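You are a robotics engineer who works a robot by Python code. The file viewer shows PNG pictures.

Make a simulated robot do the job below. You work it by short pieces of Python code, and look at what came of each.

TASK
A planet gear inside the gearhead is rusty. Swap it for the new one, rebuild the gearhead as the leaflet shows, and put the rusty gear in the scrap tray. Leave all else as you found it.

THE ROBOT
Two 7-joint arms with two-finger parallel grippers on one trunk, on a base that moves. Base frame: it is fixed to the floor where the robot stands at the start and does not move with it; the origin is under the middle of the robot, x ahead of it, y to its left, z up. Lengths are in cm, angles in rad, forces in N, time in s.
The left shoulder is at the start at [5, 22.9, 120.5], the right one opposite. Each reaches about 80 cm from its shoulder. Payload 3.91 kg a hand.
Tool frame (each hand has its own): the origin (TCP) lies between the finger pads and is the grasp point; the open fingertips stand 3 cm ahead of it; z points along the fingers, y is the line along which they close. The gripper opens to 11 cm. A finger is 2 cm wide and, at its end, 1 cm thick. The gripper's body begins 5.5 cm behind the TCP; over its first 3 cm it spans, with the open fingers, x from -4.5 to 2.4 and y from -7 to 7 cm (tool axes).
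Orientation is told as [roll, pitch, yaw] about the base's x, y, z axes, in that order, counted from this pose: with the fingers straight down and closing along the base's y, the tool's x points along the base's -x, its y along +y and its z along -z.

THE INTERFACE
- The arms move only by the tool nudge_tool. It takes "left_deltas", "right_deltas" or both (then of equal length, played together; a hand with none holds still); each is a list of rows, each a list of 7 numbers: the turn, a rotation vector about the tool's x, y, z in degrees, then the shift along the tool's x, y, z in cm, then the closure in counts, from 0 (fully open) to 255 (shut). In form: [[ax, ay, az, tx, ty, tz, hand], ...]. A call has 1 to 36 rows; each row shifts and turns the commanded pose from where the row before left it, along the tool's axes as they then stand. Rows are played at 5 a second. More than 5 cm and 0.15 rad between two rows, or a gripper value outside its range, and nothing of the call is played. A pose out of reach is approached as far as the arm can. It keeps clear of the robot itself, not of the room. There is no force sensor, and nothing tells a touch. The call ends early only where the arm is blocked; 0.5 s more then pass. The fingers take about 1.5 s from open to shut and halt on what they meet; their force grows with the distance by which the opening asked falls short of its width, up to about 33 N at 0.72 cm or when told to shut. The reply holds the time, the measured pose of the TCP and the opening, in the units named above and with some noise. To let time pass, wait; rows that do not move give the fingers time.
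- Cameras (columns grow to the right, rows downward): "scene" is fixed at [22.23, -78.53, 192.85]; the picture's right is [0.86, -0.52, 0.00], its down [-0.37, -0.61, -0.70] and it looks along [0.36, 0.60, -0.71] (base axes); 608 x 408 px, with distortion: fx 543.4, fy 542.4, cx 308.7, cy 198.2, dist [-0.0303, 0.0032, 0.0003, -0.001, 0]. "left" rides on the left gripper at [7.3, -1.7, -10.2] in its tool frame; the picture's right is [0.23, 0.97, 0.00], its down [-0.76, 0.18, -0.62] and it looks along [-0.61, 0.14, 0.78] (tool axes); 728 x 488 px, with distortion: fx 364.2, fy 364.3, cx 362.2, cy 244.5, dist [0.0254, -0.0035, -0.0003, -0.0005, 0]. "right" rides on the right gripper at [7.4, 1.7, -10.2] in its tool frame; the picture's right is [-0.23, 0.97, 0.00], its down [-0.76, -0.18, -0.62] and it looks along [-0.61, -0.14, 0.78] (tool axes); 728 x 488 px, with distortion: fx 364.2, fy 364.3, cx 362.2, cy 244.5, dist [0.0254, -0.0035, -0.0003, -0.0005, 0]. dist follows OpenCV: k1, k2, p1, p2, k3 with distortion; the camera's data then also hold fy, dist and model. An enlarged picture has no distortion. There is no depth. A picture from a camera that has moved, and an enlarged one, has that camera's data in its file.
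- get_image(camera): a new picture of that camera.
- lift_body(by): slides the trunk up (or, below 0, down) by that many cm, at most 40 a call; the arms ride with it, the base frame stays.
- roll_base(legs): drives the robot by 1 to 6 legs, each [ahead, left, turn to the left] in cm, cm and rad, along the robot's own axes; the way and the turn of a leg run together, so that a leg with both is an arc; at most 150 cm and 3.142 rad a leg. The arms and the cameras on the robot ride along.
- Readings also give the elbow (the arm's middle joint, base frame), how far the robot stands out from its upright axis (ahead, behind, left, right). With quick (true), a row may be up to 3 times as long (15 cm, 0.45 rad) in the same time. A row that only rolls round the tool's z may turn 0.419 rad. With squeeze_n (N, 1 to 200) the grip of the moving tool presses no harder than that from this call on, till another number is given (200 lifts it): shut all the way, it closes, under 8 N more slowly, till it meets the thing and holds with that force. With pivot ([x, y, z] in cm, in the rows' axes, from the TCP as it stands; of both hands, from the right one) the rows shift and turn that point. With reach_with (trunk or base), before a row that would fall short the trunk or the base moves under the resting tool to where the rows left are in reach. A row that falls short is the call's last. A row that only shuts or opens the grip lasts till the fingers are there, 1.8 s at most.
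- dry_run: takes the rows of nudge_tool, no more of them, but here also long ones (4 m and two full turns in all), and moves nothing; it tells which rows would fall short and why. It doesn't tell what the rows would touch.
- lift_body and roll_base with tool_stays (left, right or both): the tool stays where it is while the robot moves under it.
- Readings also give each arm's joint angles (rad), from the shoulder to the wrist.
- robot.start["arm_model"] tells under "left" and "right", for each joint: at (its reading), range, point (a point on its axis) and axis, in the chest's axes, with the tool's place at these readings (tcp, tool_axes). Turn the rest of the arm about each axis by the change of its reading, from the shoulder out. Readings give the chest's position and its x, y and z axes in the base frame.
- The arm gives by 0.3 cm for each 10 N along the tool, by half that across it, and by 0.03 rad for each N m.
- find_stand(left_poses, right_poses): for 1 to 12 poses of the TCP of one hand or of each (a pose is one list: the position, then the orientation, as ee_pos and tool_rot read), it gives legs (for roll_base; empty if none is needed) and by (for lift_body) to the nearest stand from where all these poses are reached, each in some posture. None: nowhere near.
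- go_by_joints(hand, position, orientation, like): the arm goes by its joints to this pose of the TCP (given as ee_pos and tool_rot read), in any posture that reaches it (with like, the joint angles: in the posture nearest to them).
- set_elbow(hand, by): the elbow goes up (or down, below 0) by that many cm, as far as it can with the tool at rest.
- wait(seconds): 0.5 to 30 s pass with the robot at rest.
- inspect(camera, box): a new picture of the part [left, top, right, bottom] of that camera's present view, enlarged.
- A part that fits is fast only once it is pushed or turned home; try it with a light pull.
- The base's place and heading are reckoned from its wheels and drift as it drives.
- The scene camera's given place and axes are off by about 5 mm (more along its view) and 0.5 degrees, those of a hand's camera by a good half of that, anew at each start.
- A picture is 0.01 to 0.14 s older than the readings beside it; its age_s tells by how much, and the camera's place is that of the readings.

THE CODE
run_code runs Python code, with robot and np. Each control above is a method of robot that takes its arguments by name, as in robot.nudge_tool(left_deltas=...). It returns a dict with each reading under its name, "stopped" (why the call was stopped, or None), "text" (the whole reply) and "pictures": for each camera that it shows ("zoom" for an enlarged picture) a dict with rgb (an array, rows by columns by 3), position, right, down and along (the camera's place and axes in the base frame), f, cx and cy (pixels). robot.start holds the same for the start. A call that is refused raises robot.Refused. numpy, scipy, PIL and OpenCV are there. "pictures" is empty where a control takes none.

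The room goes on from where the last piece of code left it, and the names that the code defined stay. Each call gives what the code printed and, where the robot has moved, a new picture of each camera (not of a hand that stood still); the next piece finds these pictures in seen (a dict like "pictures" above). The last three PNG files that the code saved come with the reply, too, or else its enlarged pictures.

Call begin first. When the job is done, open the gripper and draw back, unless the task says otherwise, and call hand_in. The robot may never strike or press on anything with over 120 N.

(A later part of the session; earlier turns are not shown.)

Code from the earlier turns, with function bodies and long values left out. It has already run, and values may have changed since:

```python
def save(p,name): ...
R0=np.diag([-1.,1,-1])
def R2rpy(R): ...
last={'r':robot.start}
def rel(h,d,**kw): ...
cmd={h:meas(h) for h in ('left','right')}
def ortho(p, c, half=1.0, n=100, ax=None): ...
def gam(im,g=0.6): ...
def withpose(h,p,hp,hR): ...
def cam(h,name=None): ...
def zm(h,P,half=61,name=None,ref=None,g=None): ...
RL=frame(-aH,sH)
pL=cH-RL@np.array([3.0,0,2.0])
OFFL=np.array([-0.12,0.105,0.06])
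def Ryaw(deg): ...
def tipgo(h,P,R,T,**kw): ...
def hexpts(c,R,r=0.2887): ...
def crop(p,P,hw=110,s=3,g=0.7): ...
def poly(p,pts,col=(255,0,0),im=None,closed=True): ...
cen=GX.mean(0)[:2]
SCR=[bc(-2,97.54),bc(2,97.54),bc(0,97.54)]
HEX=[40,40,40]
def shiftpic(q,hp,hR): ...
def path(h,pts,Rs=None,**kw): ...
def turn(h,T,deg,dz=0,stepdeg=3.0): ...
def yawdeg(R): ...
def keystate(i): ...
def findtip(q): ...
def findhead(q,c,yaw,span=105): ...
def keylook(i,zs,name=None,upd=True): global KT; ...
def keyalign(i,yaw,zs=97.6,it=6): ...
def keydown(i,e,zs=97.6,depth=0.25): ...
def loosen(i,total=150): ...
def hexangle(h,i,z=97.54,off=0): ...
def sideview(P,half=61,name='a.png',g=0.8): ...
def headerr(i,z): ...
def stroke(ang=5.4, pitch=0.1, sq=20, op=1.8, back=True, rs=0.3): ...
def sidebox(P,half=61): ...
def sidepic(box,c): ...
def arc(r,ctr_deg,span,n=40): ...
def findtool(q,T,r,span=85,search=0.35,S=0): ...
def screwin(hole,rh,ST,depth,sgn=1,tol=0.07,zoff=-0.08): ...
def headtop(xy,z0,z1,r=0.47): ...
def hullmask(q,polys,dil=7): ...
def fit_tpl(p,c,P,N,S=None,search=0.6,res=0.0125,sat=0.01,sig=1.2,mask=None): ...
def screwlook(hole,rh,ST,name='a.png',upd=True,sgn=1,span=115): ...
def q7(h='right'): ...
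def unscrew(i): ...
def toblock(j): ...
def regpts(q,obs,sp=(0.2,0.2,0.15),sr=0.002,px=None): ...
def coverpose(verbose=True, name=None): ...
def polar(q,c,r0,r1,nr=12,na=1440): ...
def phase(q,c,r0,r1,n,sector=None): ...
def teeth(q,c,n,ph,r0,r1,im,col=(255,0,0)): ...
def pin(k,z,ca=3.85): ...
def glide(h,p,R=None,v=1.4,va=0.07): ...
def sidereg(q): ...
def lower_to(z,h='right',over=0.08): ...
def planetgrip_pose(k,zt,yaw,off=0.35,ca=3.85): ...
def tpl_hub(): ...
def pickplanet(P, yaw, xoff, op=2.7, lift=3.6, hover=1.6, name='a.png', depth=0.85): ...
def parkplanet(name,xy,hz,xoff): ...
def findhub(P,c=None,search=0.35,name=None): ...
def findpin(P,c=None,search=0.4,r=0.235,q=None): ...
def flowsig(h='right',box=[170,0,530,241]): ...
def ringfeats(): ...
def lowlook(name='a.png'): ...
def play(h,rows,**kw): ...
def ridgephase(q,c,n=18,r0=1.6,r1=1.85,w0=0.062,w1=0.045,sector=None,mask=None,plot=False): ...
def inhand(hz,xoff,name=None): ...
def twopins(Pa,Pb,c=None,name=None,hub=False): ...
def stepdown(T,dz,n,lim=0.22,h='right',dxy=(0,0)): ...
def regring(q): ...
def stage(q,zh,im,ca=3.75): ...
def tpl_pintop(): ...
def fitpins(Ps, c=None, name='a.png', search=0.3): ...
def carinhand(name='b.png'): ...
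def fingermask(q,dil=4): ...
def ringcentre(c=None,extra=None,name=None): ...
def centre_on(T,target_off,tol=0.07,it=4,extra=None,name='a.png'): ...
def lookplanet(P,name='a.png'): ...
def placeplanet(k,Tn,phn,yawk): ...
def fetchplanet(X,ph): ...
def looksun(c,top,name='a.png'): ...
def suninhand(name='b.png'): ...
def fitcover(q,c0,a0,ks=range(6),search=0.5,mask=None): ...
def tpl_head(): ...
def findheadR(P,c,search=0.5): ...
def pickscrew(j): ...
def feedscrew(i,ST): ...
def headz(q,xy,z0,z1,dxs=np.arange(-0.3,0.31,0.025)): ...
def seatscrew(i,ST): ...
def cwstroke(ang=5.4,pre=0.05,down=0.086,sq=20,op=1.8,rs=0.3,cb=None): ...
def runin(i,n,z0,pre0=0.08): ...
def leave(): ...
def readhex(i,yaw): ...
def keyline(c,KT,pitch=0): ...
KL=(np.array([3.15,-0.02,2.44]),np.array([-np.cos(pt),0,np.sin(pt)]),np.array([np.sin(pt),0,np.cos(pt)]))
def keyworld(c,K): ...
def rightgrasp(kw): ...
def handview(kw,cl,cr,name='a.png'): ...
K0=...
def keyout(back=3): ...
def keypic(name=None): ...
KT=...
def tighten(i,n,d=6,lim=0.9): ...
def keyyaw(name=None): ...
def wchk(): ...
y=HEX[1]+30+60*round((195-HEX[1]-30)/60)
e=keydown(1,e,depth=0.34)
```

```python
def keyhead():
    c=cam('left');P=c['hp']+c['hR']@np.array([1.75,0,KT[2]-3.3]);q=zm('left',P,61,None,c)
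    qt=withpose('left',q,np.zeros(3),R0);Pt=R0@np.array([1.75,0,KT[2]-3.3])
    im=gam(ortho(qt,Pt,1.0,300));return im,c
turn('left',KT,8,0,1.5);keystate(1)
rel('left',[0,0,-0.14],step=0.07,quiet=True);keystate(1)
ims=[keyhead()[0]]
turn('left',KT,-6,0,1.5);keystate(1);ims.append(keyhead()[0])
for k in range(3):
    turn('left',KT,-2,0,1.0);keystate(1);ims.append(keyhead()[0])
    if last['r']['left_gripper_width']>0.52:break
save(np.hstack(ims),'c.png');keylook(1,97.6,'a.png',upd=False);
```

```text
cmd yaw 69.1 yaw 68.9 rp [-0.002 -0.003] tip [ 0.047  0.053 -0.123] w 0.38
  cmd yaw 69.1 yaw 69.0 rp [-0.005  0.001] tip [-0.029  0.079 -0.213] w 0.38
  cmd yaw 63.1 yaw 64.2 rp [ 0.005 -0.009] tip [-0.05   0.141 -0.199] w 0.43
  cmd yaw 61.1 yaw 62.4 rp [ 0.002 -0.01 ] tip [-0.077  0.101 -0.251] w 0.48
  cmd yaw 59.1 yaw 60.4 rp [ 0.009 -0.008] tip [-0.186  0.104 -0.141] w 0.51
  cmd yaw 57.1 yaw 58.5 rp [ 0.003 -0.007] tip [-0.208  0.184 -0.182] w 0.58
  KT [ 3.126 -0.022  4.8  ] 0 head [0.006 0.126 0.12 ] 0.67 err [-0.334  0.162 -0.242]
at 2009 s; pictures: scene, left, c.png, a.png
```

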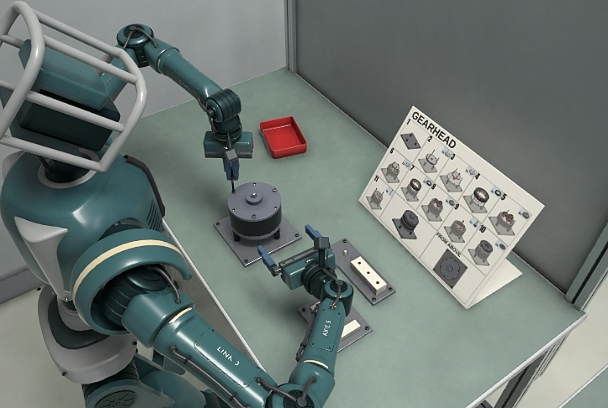

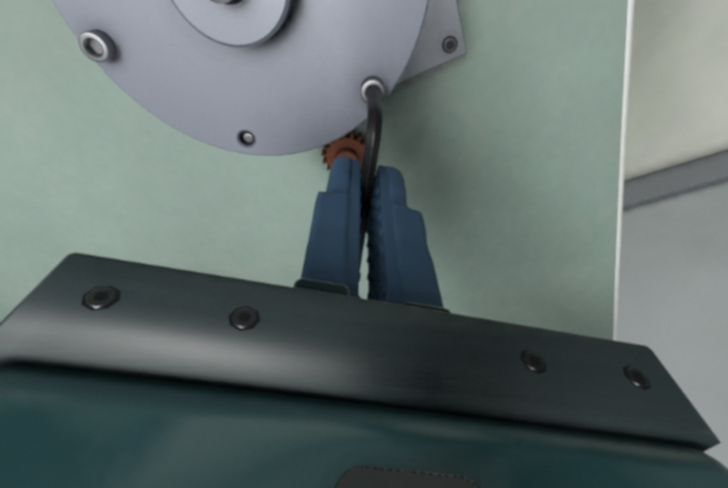

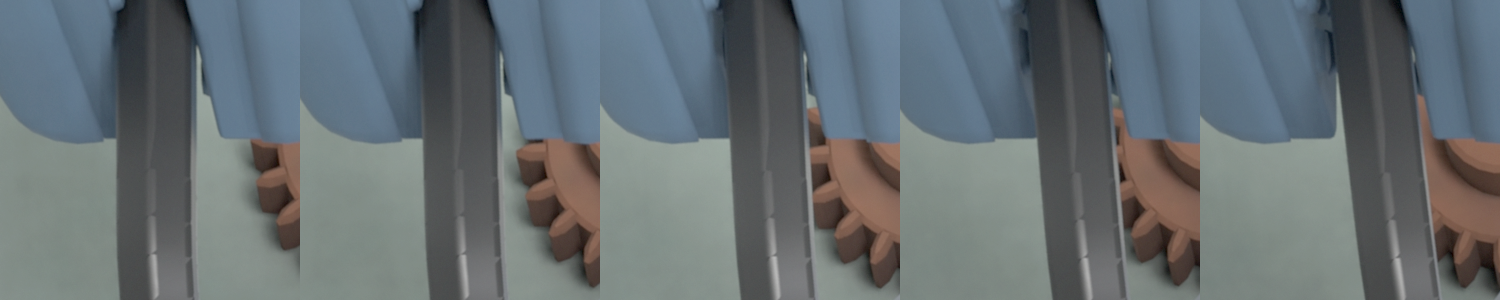

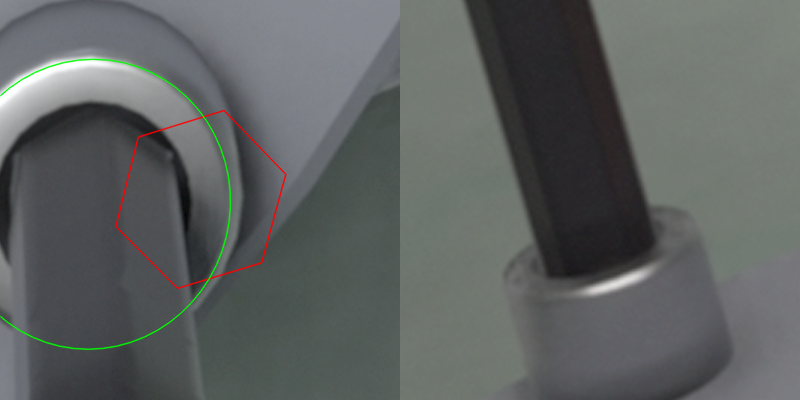

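```python
turn('left',KT,12.5,0,1.5);keystate(1);keypic('a.png')
rel('left',[0,0,0.3],step=0.1,quiet=True);keystate(1);keypic('b.png');
```

```text
cmd yaw 69.6 yaw 69.7 rp [-0.006 -0.003] tip [-0.011  0.068 -0.242] w 0.36
  cmd yaw 69.6 yaw 69.7 rp [-0.006 -0.005] tip [-0.113  0.148 -0.121] w 0.36
at 2013 s; pictures: scene, left, a.png, b.png
```

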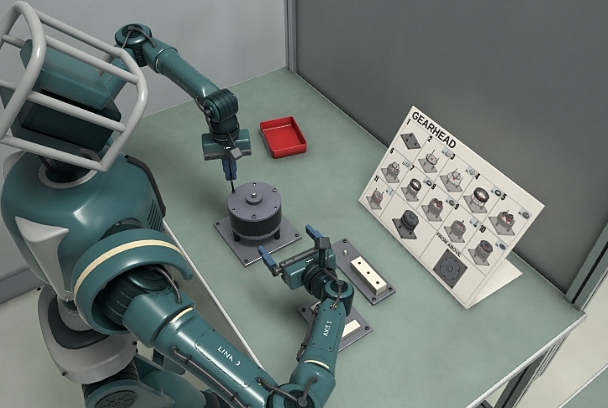

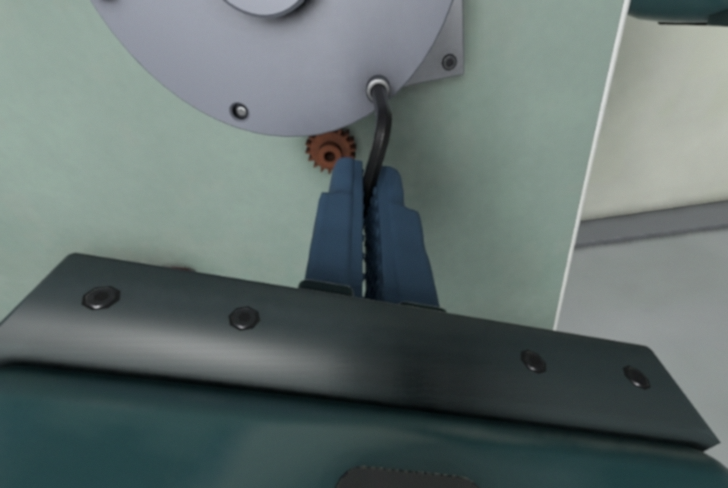

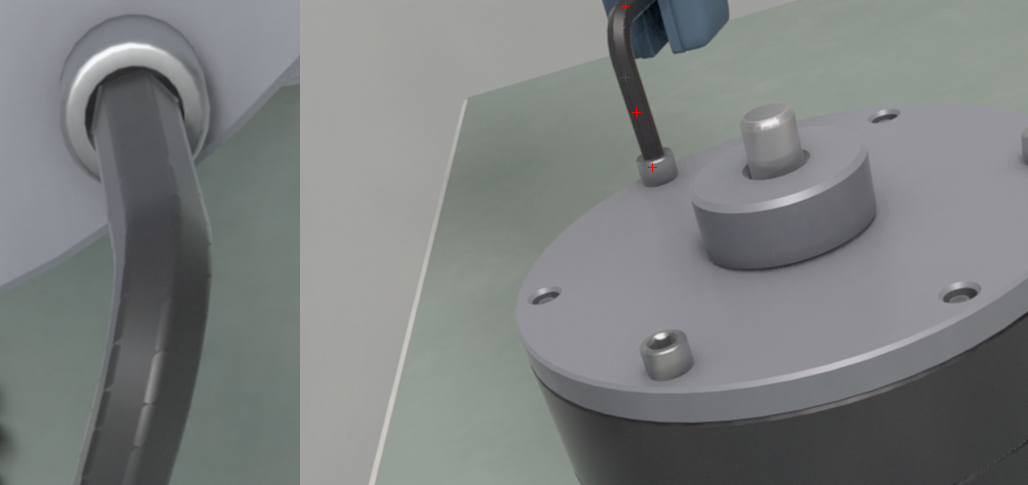

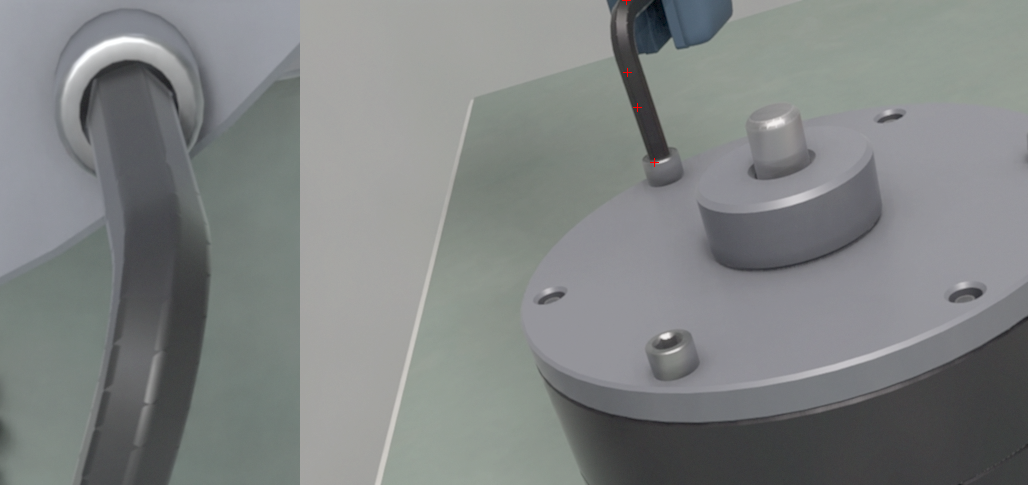

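```python
rel('left',-0.17*cmd['left'][1][:,1],step=0.06,quiet=True);keystate(1);keypic('a.png');keylook(1,97.6,'b.png',upd=False);
```

```text
cmd yaw 69.6 yaw 69.5 rp [-0.    -0.004] tip [-0.032  0.072 -0.116] w 0.36
  KT [ 3.126 -0.022  4.8  ] 0 head [-0.067  0.096  0.12 ] 0.67 err [-0.085  0.081 -0.176]
at 2015 s; pictures: scene, a.png, b.png
```

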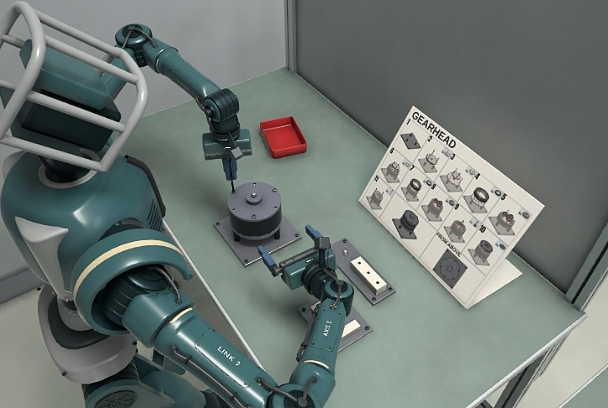

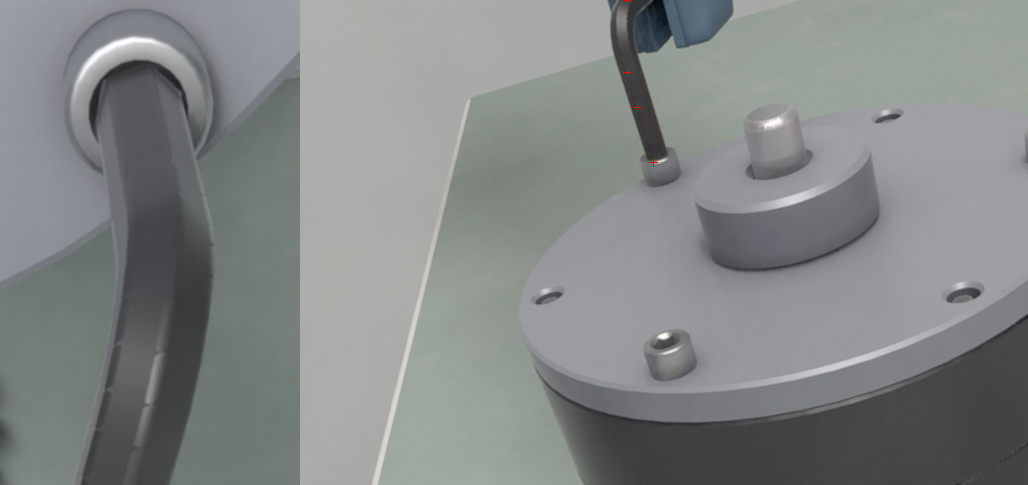

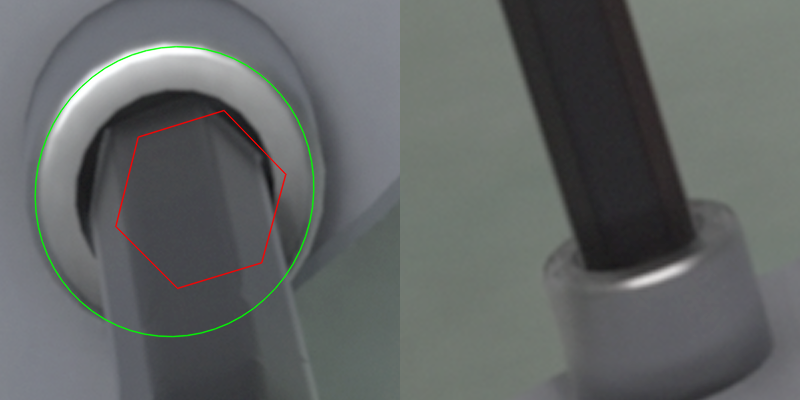

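```python
rel('left',-0.1*cmd['left'][1][:,1],step=0.05,quiet=True);keystate(1);keypic('a.png')
rel('left',[0,0,0.25],step=0.08,quiet=True);keystate(1);keypic('b.png');
```

```text
cmd yaw 69.6 yaw 69.4 rp [-0.001 -0.004] tip [ 0.095  0.122 -0.166] w 0.36
  cmd yaw 69.6 yaw 69.6 rp [-0.003 -0.01 ] tip [0.19  0.089 0.055] w 0.36
at 2017 s; pictures: scene, left, a.png, b.png
```

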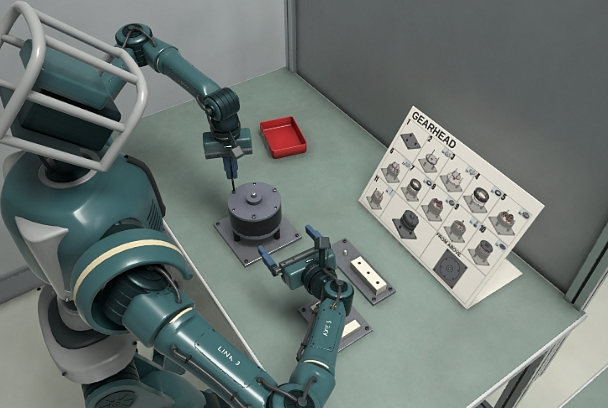

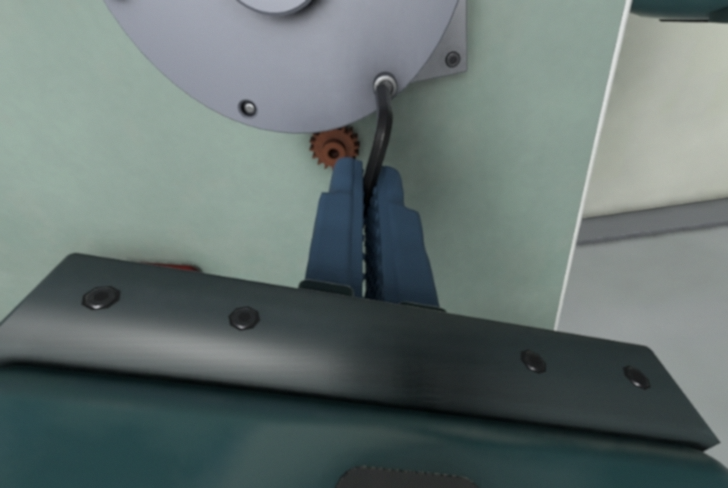

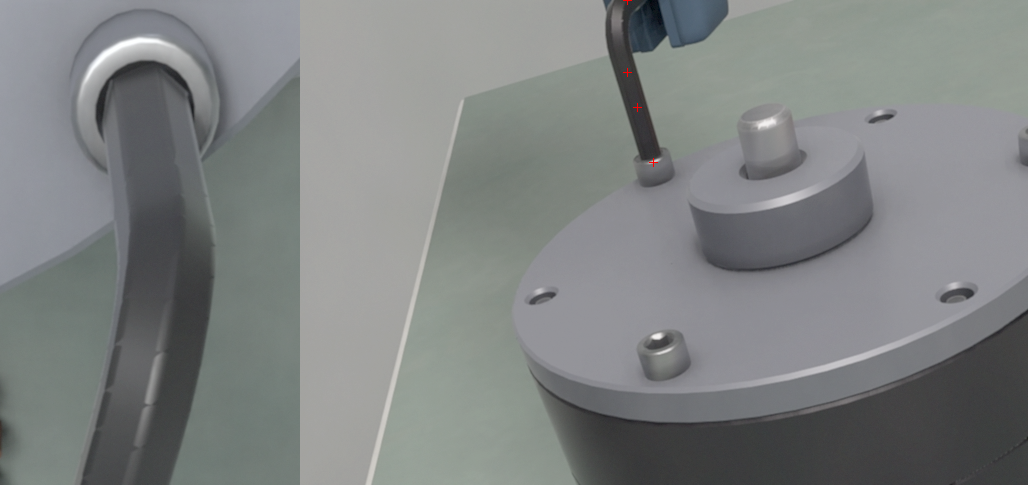

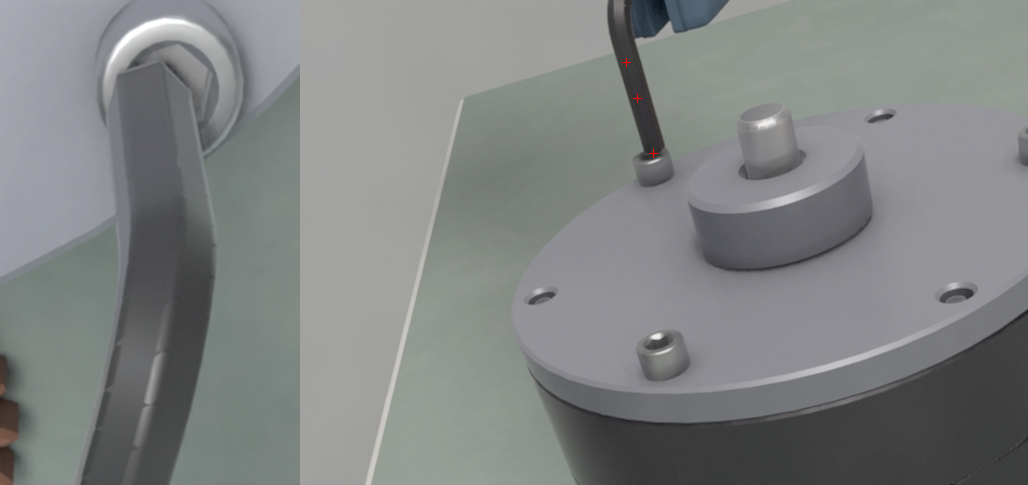

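```python
rel('left',[0,0,0.6],step=0.15,quiet=True);wchk();rel('left',[0,0,2.2],step=0.7,quiet=True);wchk()
HEX[1]=readhex(1,70);wchk()
rel('left',[0,0,3],step=1,quiet=True)
c=tipgo('left',SCR[2]+OFFL+[0,0,5],Ryaw(180),KT,it=0,step=1.5);wchk()
t=c['hp']+c['hR']@KT;q=zm('left',t,61,None,c);K2,s=findtip(q);print(K2,s)
a=crop(q,t,hw=150,s=2);save(poly(a,hexpts(c['hp']+c['hR']@K2,c['hR'])),'b.png')
if s>0.6:KT=K2
keypic('a.png');
```

```text
left at [ 56.834  17.524 108.463] rpy [-0.004 -0.003  1.223] e [-0.089  0.034  0.063] ea [ 0.001 -0.005  0.001] w 0.36 q7 -0.635
left at [ 56.834  17.507 105.712] rpy [-0.004 -0.002  1.221] e [-0.089  0.017  0.112] ea [ 0.001 -0.004 -0.001] w 0.36 q7 -0.621
hex 1 [55.995 14.459 97.6  ] 0.25134741695937635 45.948891811636116 0.7828174233436584
left at [ 61.761  10.259 107.391] rpy [-0.002  0.001 -3.139] e [-0.004  0.164 -0.009] ea [ 0.002 -0.001  0.003] w 0.36 q7 1.265
[ 3.176 -0.05   4.8  ] 0.8935509324073792
at 2027 s; pictures: scene, left, c.png, b.png, a.png
```

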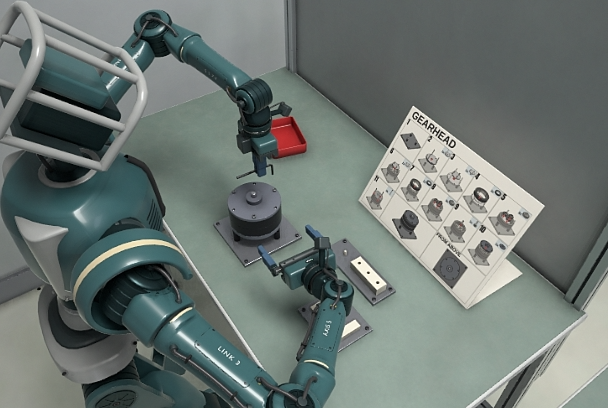

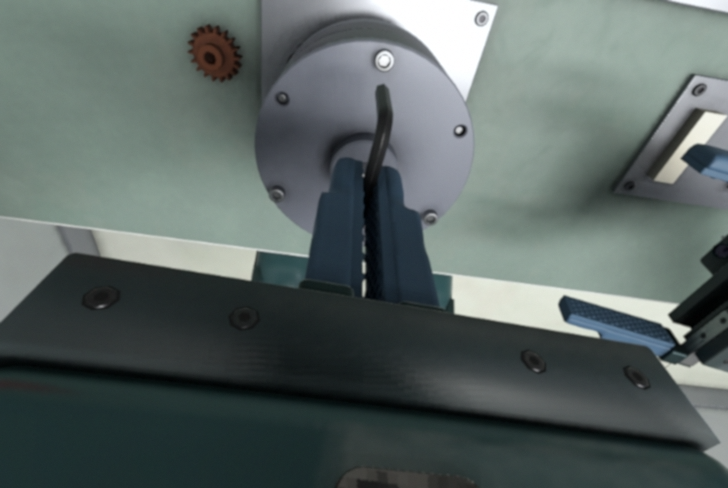

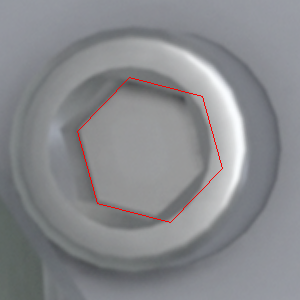

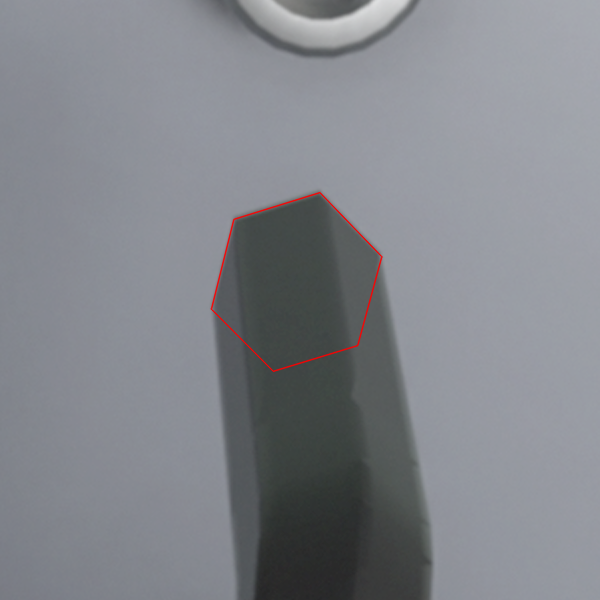

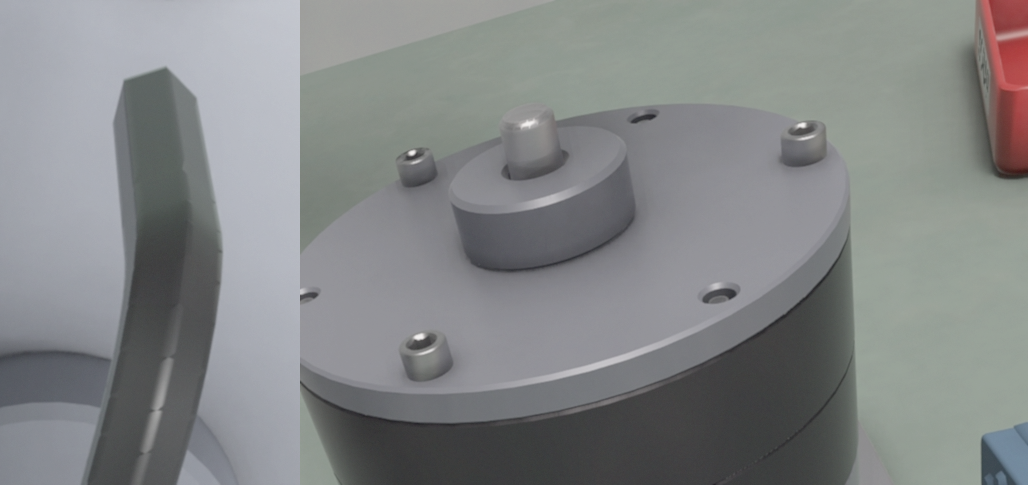

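```python
HEX[2]=readhex(2,214);wchk()
y=HEX[2]+30+60*round((214-HEX[2]-30)/60);print('yaw',y)
e=keyalign(2,y,it=4)
```

```text
left at [ 62.318   8.323 108.366] rpy [-0.003  0.001 -2.545] e [ 0.031  0.023 -0.034] ea [0.003 0.001 0.003] w 0.36 q7 1.843
left at [ 62.1     8.531 105.586] rpy [-0.002  0.001 -2.545] e [-0.187  0.231 -0.014] ea [0.002 0.    0.003] w 0.36 q7 1.864
hex 2 [65.01  10.033 97.6  ] 0.2613875948918342 1.2955131768360073 0.7861983776092529
yaw 211.295513176836
left at [ 62.364   8.436 103.645] rpy [-0.002  0.    -2.598] e [ 0.16   0.012 -0.015] ea [ 0.002  0.001 -0.003] w 0.36 q7 1.819
  KT [ 3.169 -0.053  4.8  ] 0.76 head [-0.01   0.134  0.12 ] 0.47 err [ 0.043 -0.018  1.185]
  KT [ 3.169 -0.053  4.8  ] 0 head [-0.04   0.022  0.12 ] 0.46 err [0.076 0.01  0.39 ]
  KT [ 3.169 -0.053  4.8  ] 0 head [-0.036  0.011  0.12 ] 0.46 err [0.078 0.02  0.4  ]
  KT [ 3.169 -0.053  4.8  ] 0 head [-0.08   0.055  0.12 ] 0.58 err [-0.005  0.036  0.349]
at 2036 s; pictures: scene, left, c.png, a.png
```

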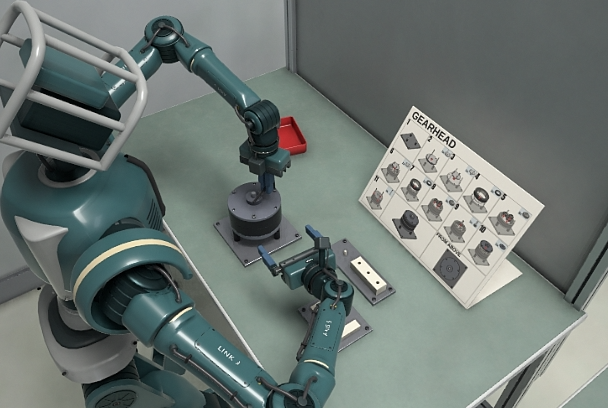

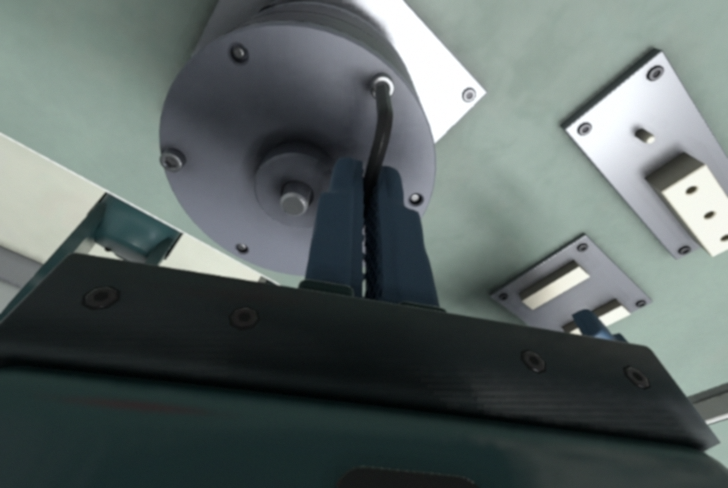

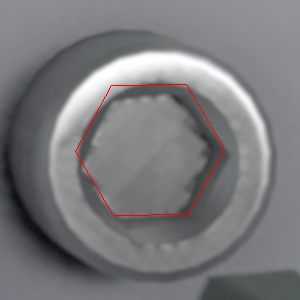

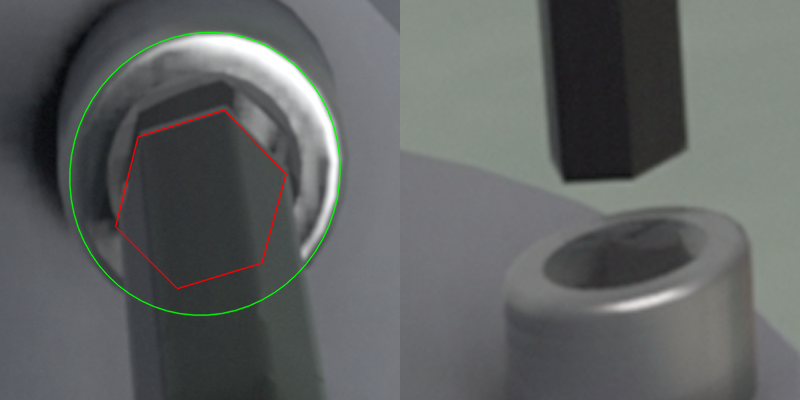

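```python
e=keydown(2,e,depth=0.34);keystate(2)
tighten(2,10,6,lim=1.0);
```

```text
KT [ 3.169 -0.053  4.8  ] 0 head [-0.048  0.079  0.12 ] 0.82 err [-0.025 -0.02  -0.459]
  cmd yaw -148.7 yaw -148.9 rp [-0.001 -0.001] tip [ 0.047 -0.047 -0.394] w 0.36
  cmd yaw -154.7 yaw -155.0 rp [ 0.002 -0.005] tip [ 0.131 -0.001 -0.249] w 0.36
  cmd yaw -160.7 yaw -160.8 rp [ 0.001 -0.001] tip [-0.029  0.047 -0.277] w 0.36
  cmd yaw -166.7 yaw -166.8 rp [-0.002  0.005] tip [ 0.126  0.026 -0.318] w 0.36
  cmd yaw -172.7 yaw -172.8 rp [ 0. -0.] tip [ 0.104 -0.042 -0.298] w 0.36
  cmd yaw -178.7 yaw -179.2 rp [0.    0.001] tip [ 0.023 -0.03  -0.264] w 0.36
  cmd yaw 175.3 yaw 175.3 rp [0.002 0.004] tip [ 0.063 -0.063 -0.259] w 0.36
  cmd yaw 169.3 yaw 169.0 rp [0.    0.002] tip [ 0.052 -0.046 -0.244] w 0.36
  cmd yaw 163.3 yaw 163.4 rp [0.001 0.003] tip [ 0.052 -0.042 -0.269] w 0.36
  cmd yaw 157.3 yaw 157.2 rp [-0.006  0.004] tip [ 0.042 -0.004 -0.28 ] w 0.38
  cmd yaw 151.3 yaw 151.1 rp [-0.005  0.003] tip [ 0.074 -0.07  -0.249] w 0.38
  KT [ 3.169 -0.053  4.8  ] 0 head [-0.07   0.013  0.12 ] 0.85 err [ 0.024  0.023 -0.309]
at 2052 s; pictures: scene, left, b.png, c.png, a.png
```

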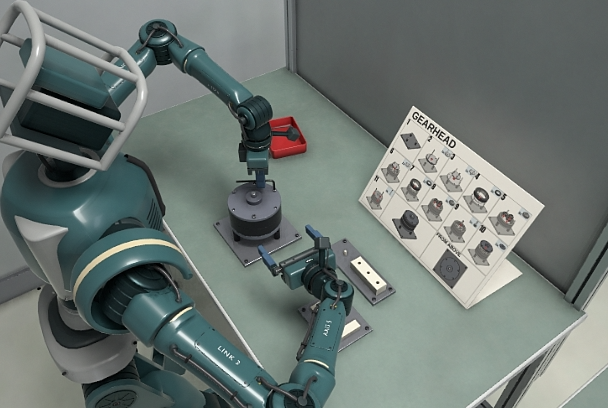

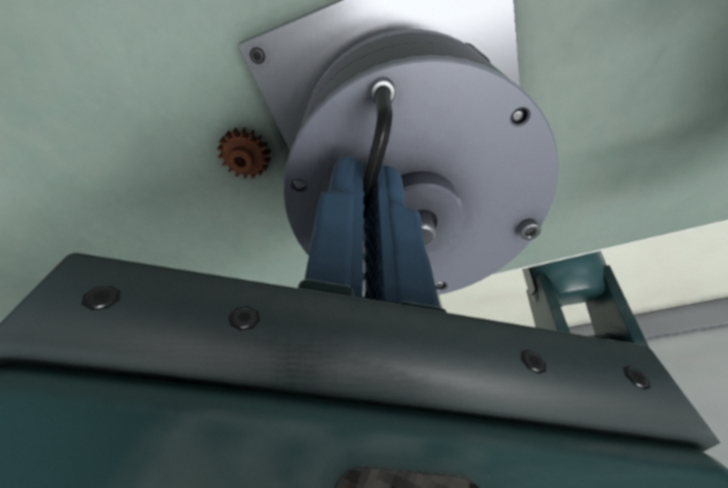

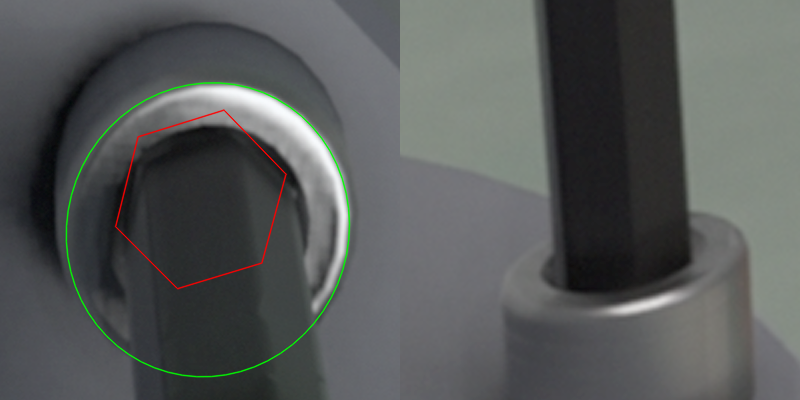

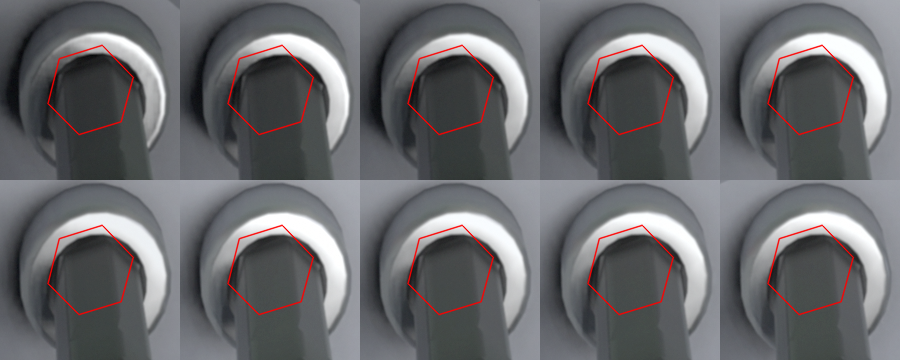

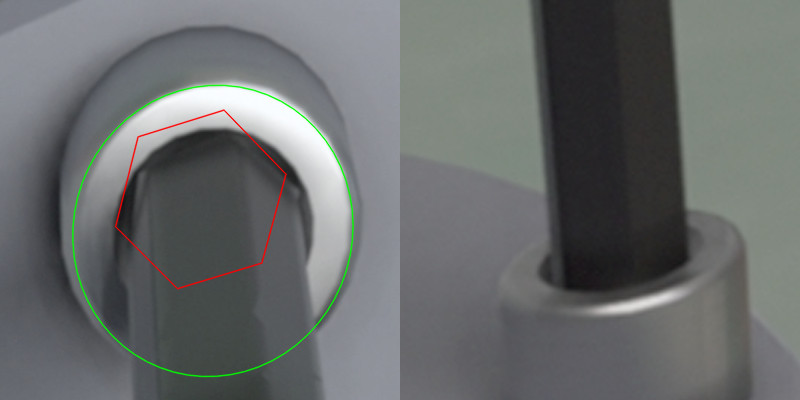

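```python
tighten(2,15,6,lim=0.7);
```

```text
cmd yaw 145.3 yaw 145.2 rp [-0.006  0.002] tip [ 0.132 -0.091 -0.239] w 0.38
  cmd yaw 139.3 yaw 139.1 rp [-0.005 -0.001] tip [ 0.077 -0.105 -0.241] w 0.38
  cmd yaw 133.3 yaw 133.3 rp [-0.005 -0.002] tip [ 0.047 -0.047 -0.296] w 0.38
  cmd yaw 127.3 yaw 127.3 rp [-0.006 -0.003] tip [ 0.073 -0.067 -0.262] w 0.38
  cmd yaw 121.3 yaw 121.2 rp [-0.002 -0.002] tip [ 0.119 -0.08  -0.299] w 0.38
  cmd yaw 115.3 yaw 115.4 rp [-0.002  0.   ] tip [ 0.071 -0.123 -0.251] w 0.38
  cmd yaw 109.3 yaw 109.2 rp [-0.004 -0.004] tip [ 0.16  -0.138 -0.229] w 0.38
  cmd yaw 103.3 yaw 103.3 rp [-0.009 -0.004] tip [ 0.154 -0.083 -0.253] w 0.38
  cmd yaw 97.3 yaw 97.3 rp [-0.009  0.002] tip [ 0.039 -0.119 -0.141] w 0.38
  cmd yaw 91.3 yaw 91.2 rp [-0.003  0.001] tip [ 0.07  -0.066 -0.231] w 0.38
  cmd yaw 85.3 yaw 85.3 rp [-0.008 -0.001] tip [-0.02  -0.197 -0.129] w 0.38
  cmd yaw 79.3 yaw 80.2 rp [ 0.    -0.001] tip [-0.056 -0.107 -0.268] w 0.5
stall? 0.9215585322125435
  KT [ 3.169 -0.053  4.8  ] 0 head [ 0.058 -0.012  0.12 ] 0.77 err [-0.234  0.01  -0.328]
at 2069 s; pictures: scene, left, c.png, a.png
```

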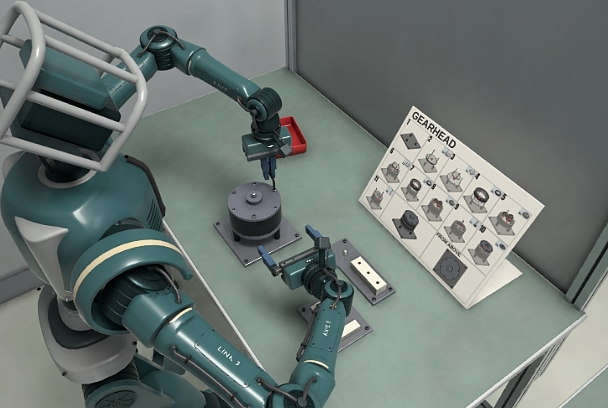

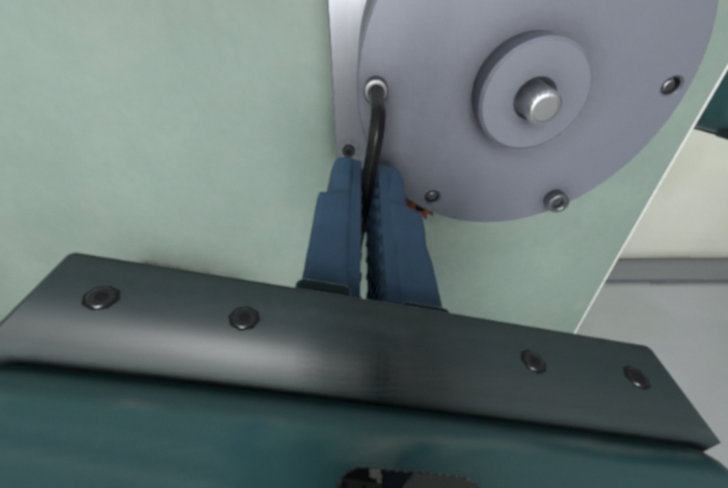

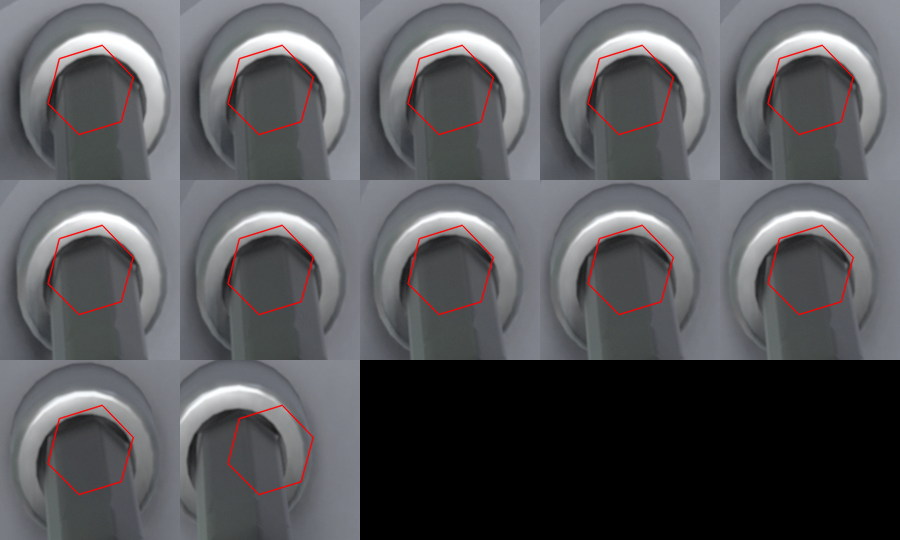

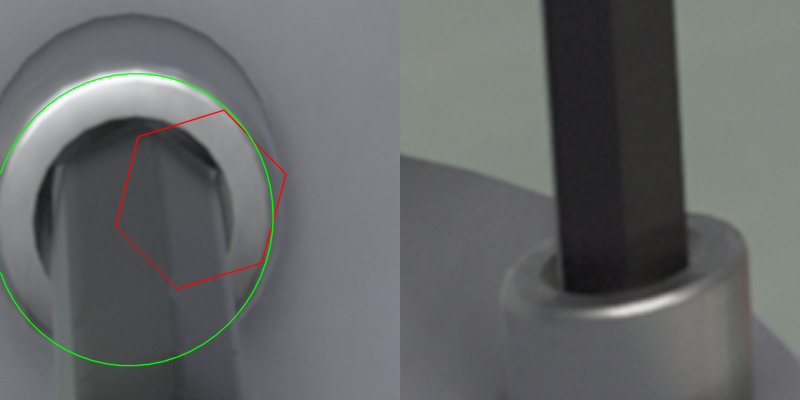

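```python
ims=[keyhead()[0]]
for k in range(2):
    turn('left',KT,-1.5,0,0.75);keystate(2);ims.append(keyhead()[0])
    if last['r']['left_gripper_width']>0.57:break
save(np.hstack(ims),'c.png')
turn('left',KT,89-yawdeg(cmd['left'][1]),0,1.5);keystate(2);keypic('a.png');e,c=keylook(2,97.6,'b.png',upd=False)
```

```text
cmd yaw 77.8 yaw 78.6 rp [-0.001 -0.004] tip [-0.131 -0.052 -0.302] w 0.56
  cmd yaw 76.3 yaw 77.1 rp [0.002 0.   ] tip [-0.255 -0.042 -0.262] w 0.63
  cmd yaw 89.0 yaw 88.6 rp [-0.005  0.002] tip [ 0.032 -0.132 -0.243] w 0.38
  KT [ 3.169 -0.053  4.8  ] 0 head [-0.006 -0.023  0.12 ] 0.78 err [-0.082 -0.004 -0.303]
at 2074 s; pictures: scene, left, c.png, a.png, b.png
```

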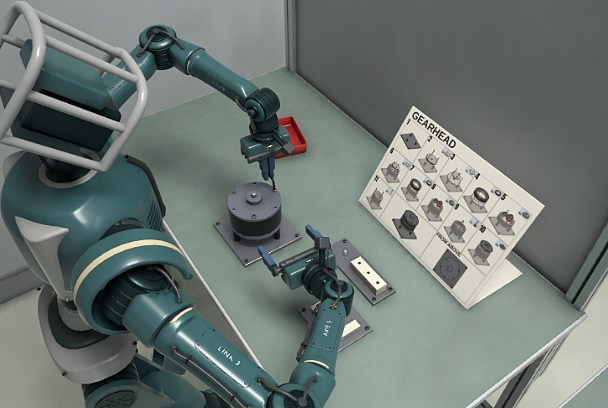

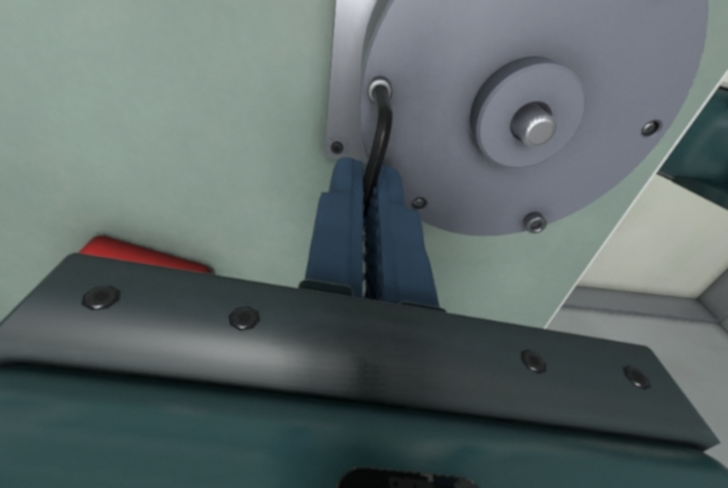

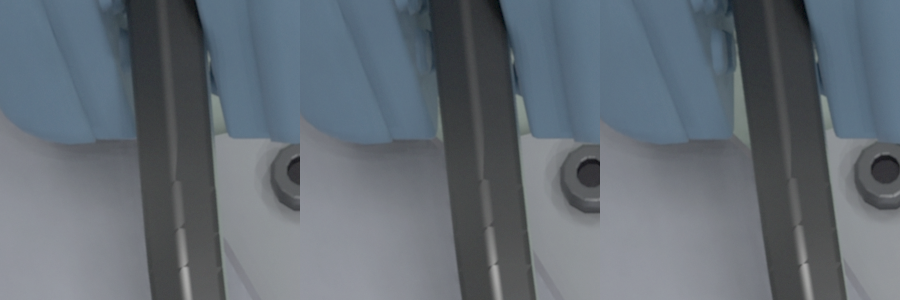

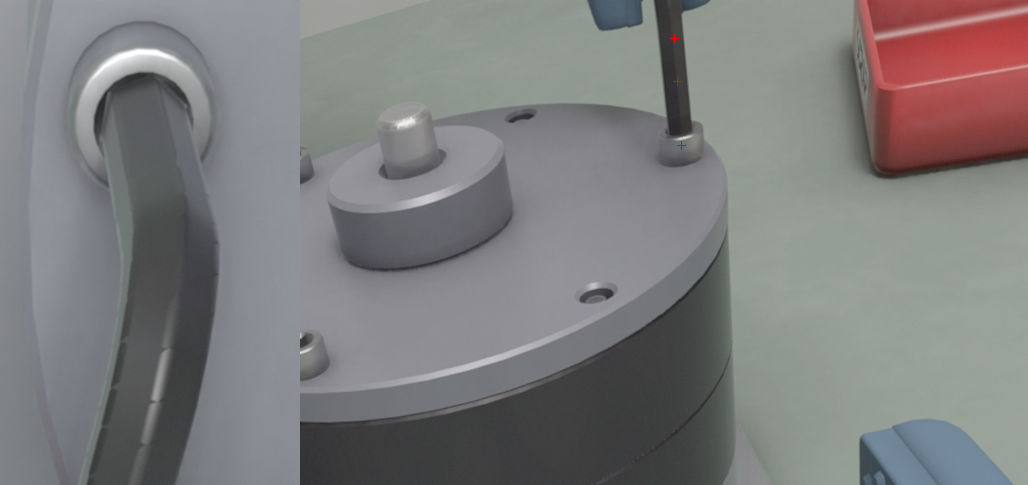

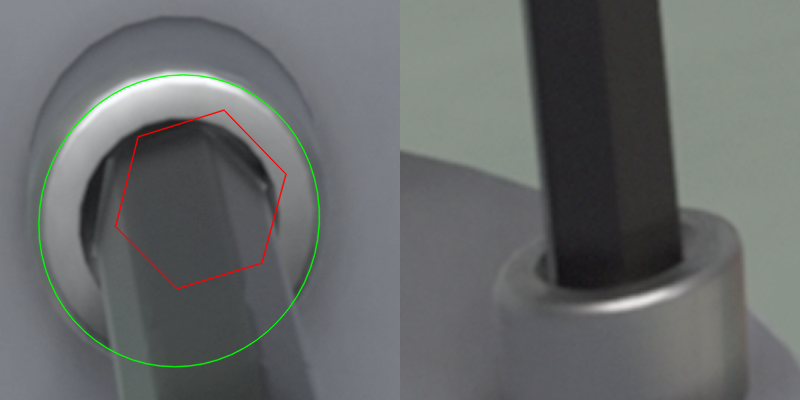

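```python
rel('left',-0.12*cmd['left'][1][:,1],step=0.05,quiet=True);turn('left',KT,2,0,1);keystate(2);keypic('a.png')
rel('left',[0,0,0.35],step=0.08,quiet=True);keystate(2);keypic('b.png');
```

```text
cmd yaw 91.0 yaw 90.3 rp [-0.003 -0.002] tip [ 0.164 -0.068 -0.32 ] w 0.38
  cmd yaw 91.0 yaw 90.8 rp [-0.002 -0.001] tip [ 0.098 -0.1    0.001] w 0.38
at 2078 s; pictures: scene, a.png, b.png
```

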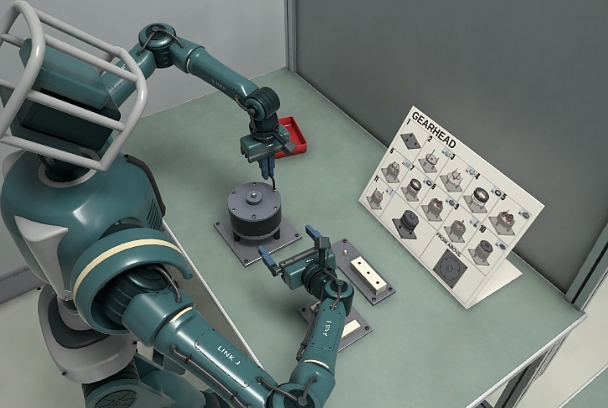

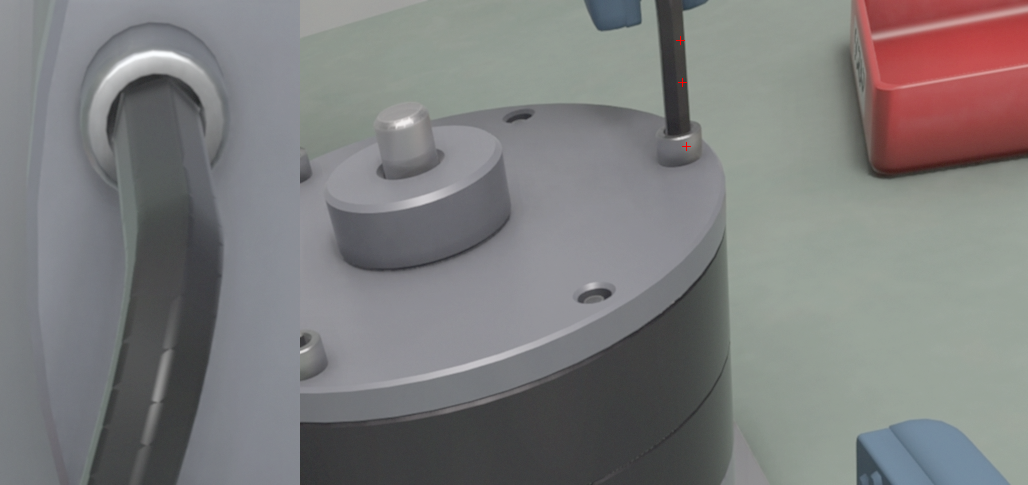

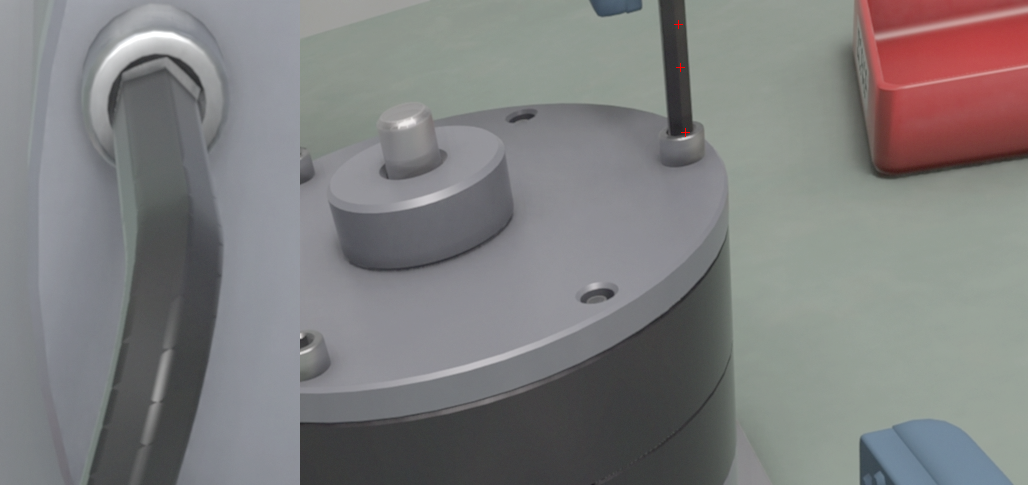

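```python
rel('left',[0,0,0.6],step=0.15,quiet=True);wchk();rel('left',[0,0,2.2],step=0.7,quiet=True);wchk()
HEX[2]=readhex(2,91);wchk()
rel('left',[0,0,6],step=1,quiet=True)
cr=cam('right')
ims=[crop(zm('right',SCR[i],61,None,cr),np.r_[SCR[i][:2],97.3],hw=67,s=3)['rgb'] for i in range(3)]
save(np.hstack(ims),'a.png')
q=zm('right',np.r_[cen[:2],94],160,None,cr);save(gam(q['rgb']),'b.png')
print(pL,R2rpy(RL),KT);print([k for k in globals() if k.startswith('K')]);print(KL if 'KL' in globals() else None,K0)
```

```text
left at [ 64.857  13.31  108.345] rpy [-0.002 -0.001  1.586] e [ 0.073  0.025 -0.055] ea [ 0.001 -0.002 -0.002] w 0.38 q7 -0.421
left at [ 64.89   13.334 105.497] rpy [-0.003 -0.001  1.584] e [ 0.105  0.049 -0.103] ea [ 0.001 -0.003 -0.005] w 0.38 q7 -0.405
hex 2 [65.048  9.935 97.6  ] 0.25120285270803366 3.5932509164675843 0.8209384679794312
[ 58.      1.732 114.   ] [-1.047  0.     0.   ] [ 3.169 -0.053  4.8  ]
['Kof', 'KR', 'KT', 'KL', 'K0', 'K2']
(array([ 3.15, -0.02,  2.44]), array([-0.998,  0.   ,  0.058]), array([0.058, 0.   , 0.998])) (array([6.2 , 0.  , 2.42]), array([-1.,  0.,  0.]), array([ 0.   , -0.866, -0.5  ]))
at 2085 s; pictures: scene, left, c.png, a.png, b.png
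```

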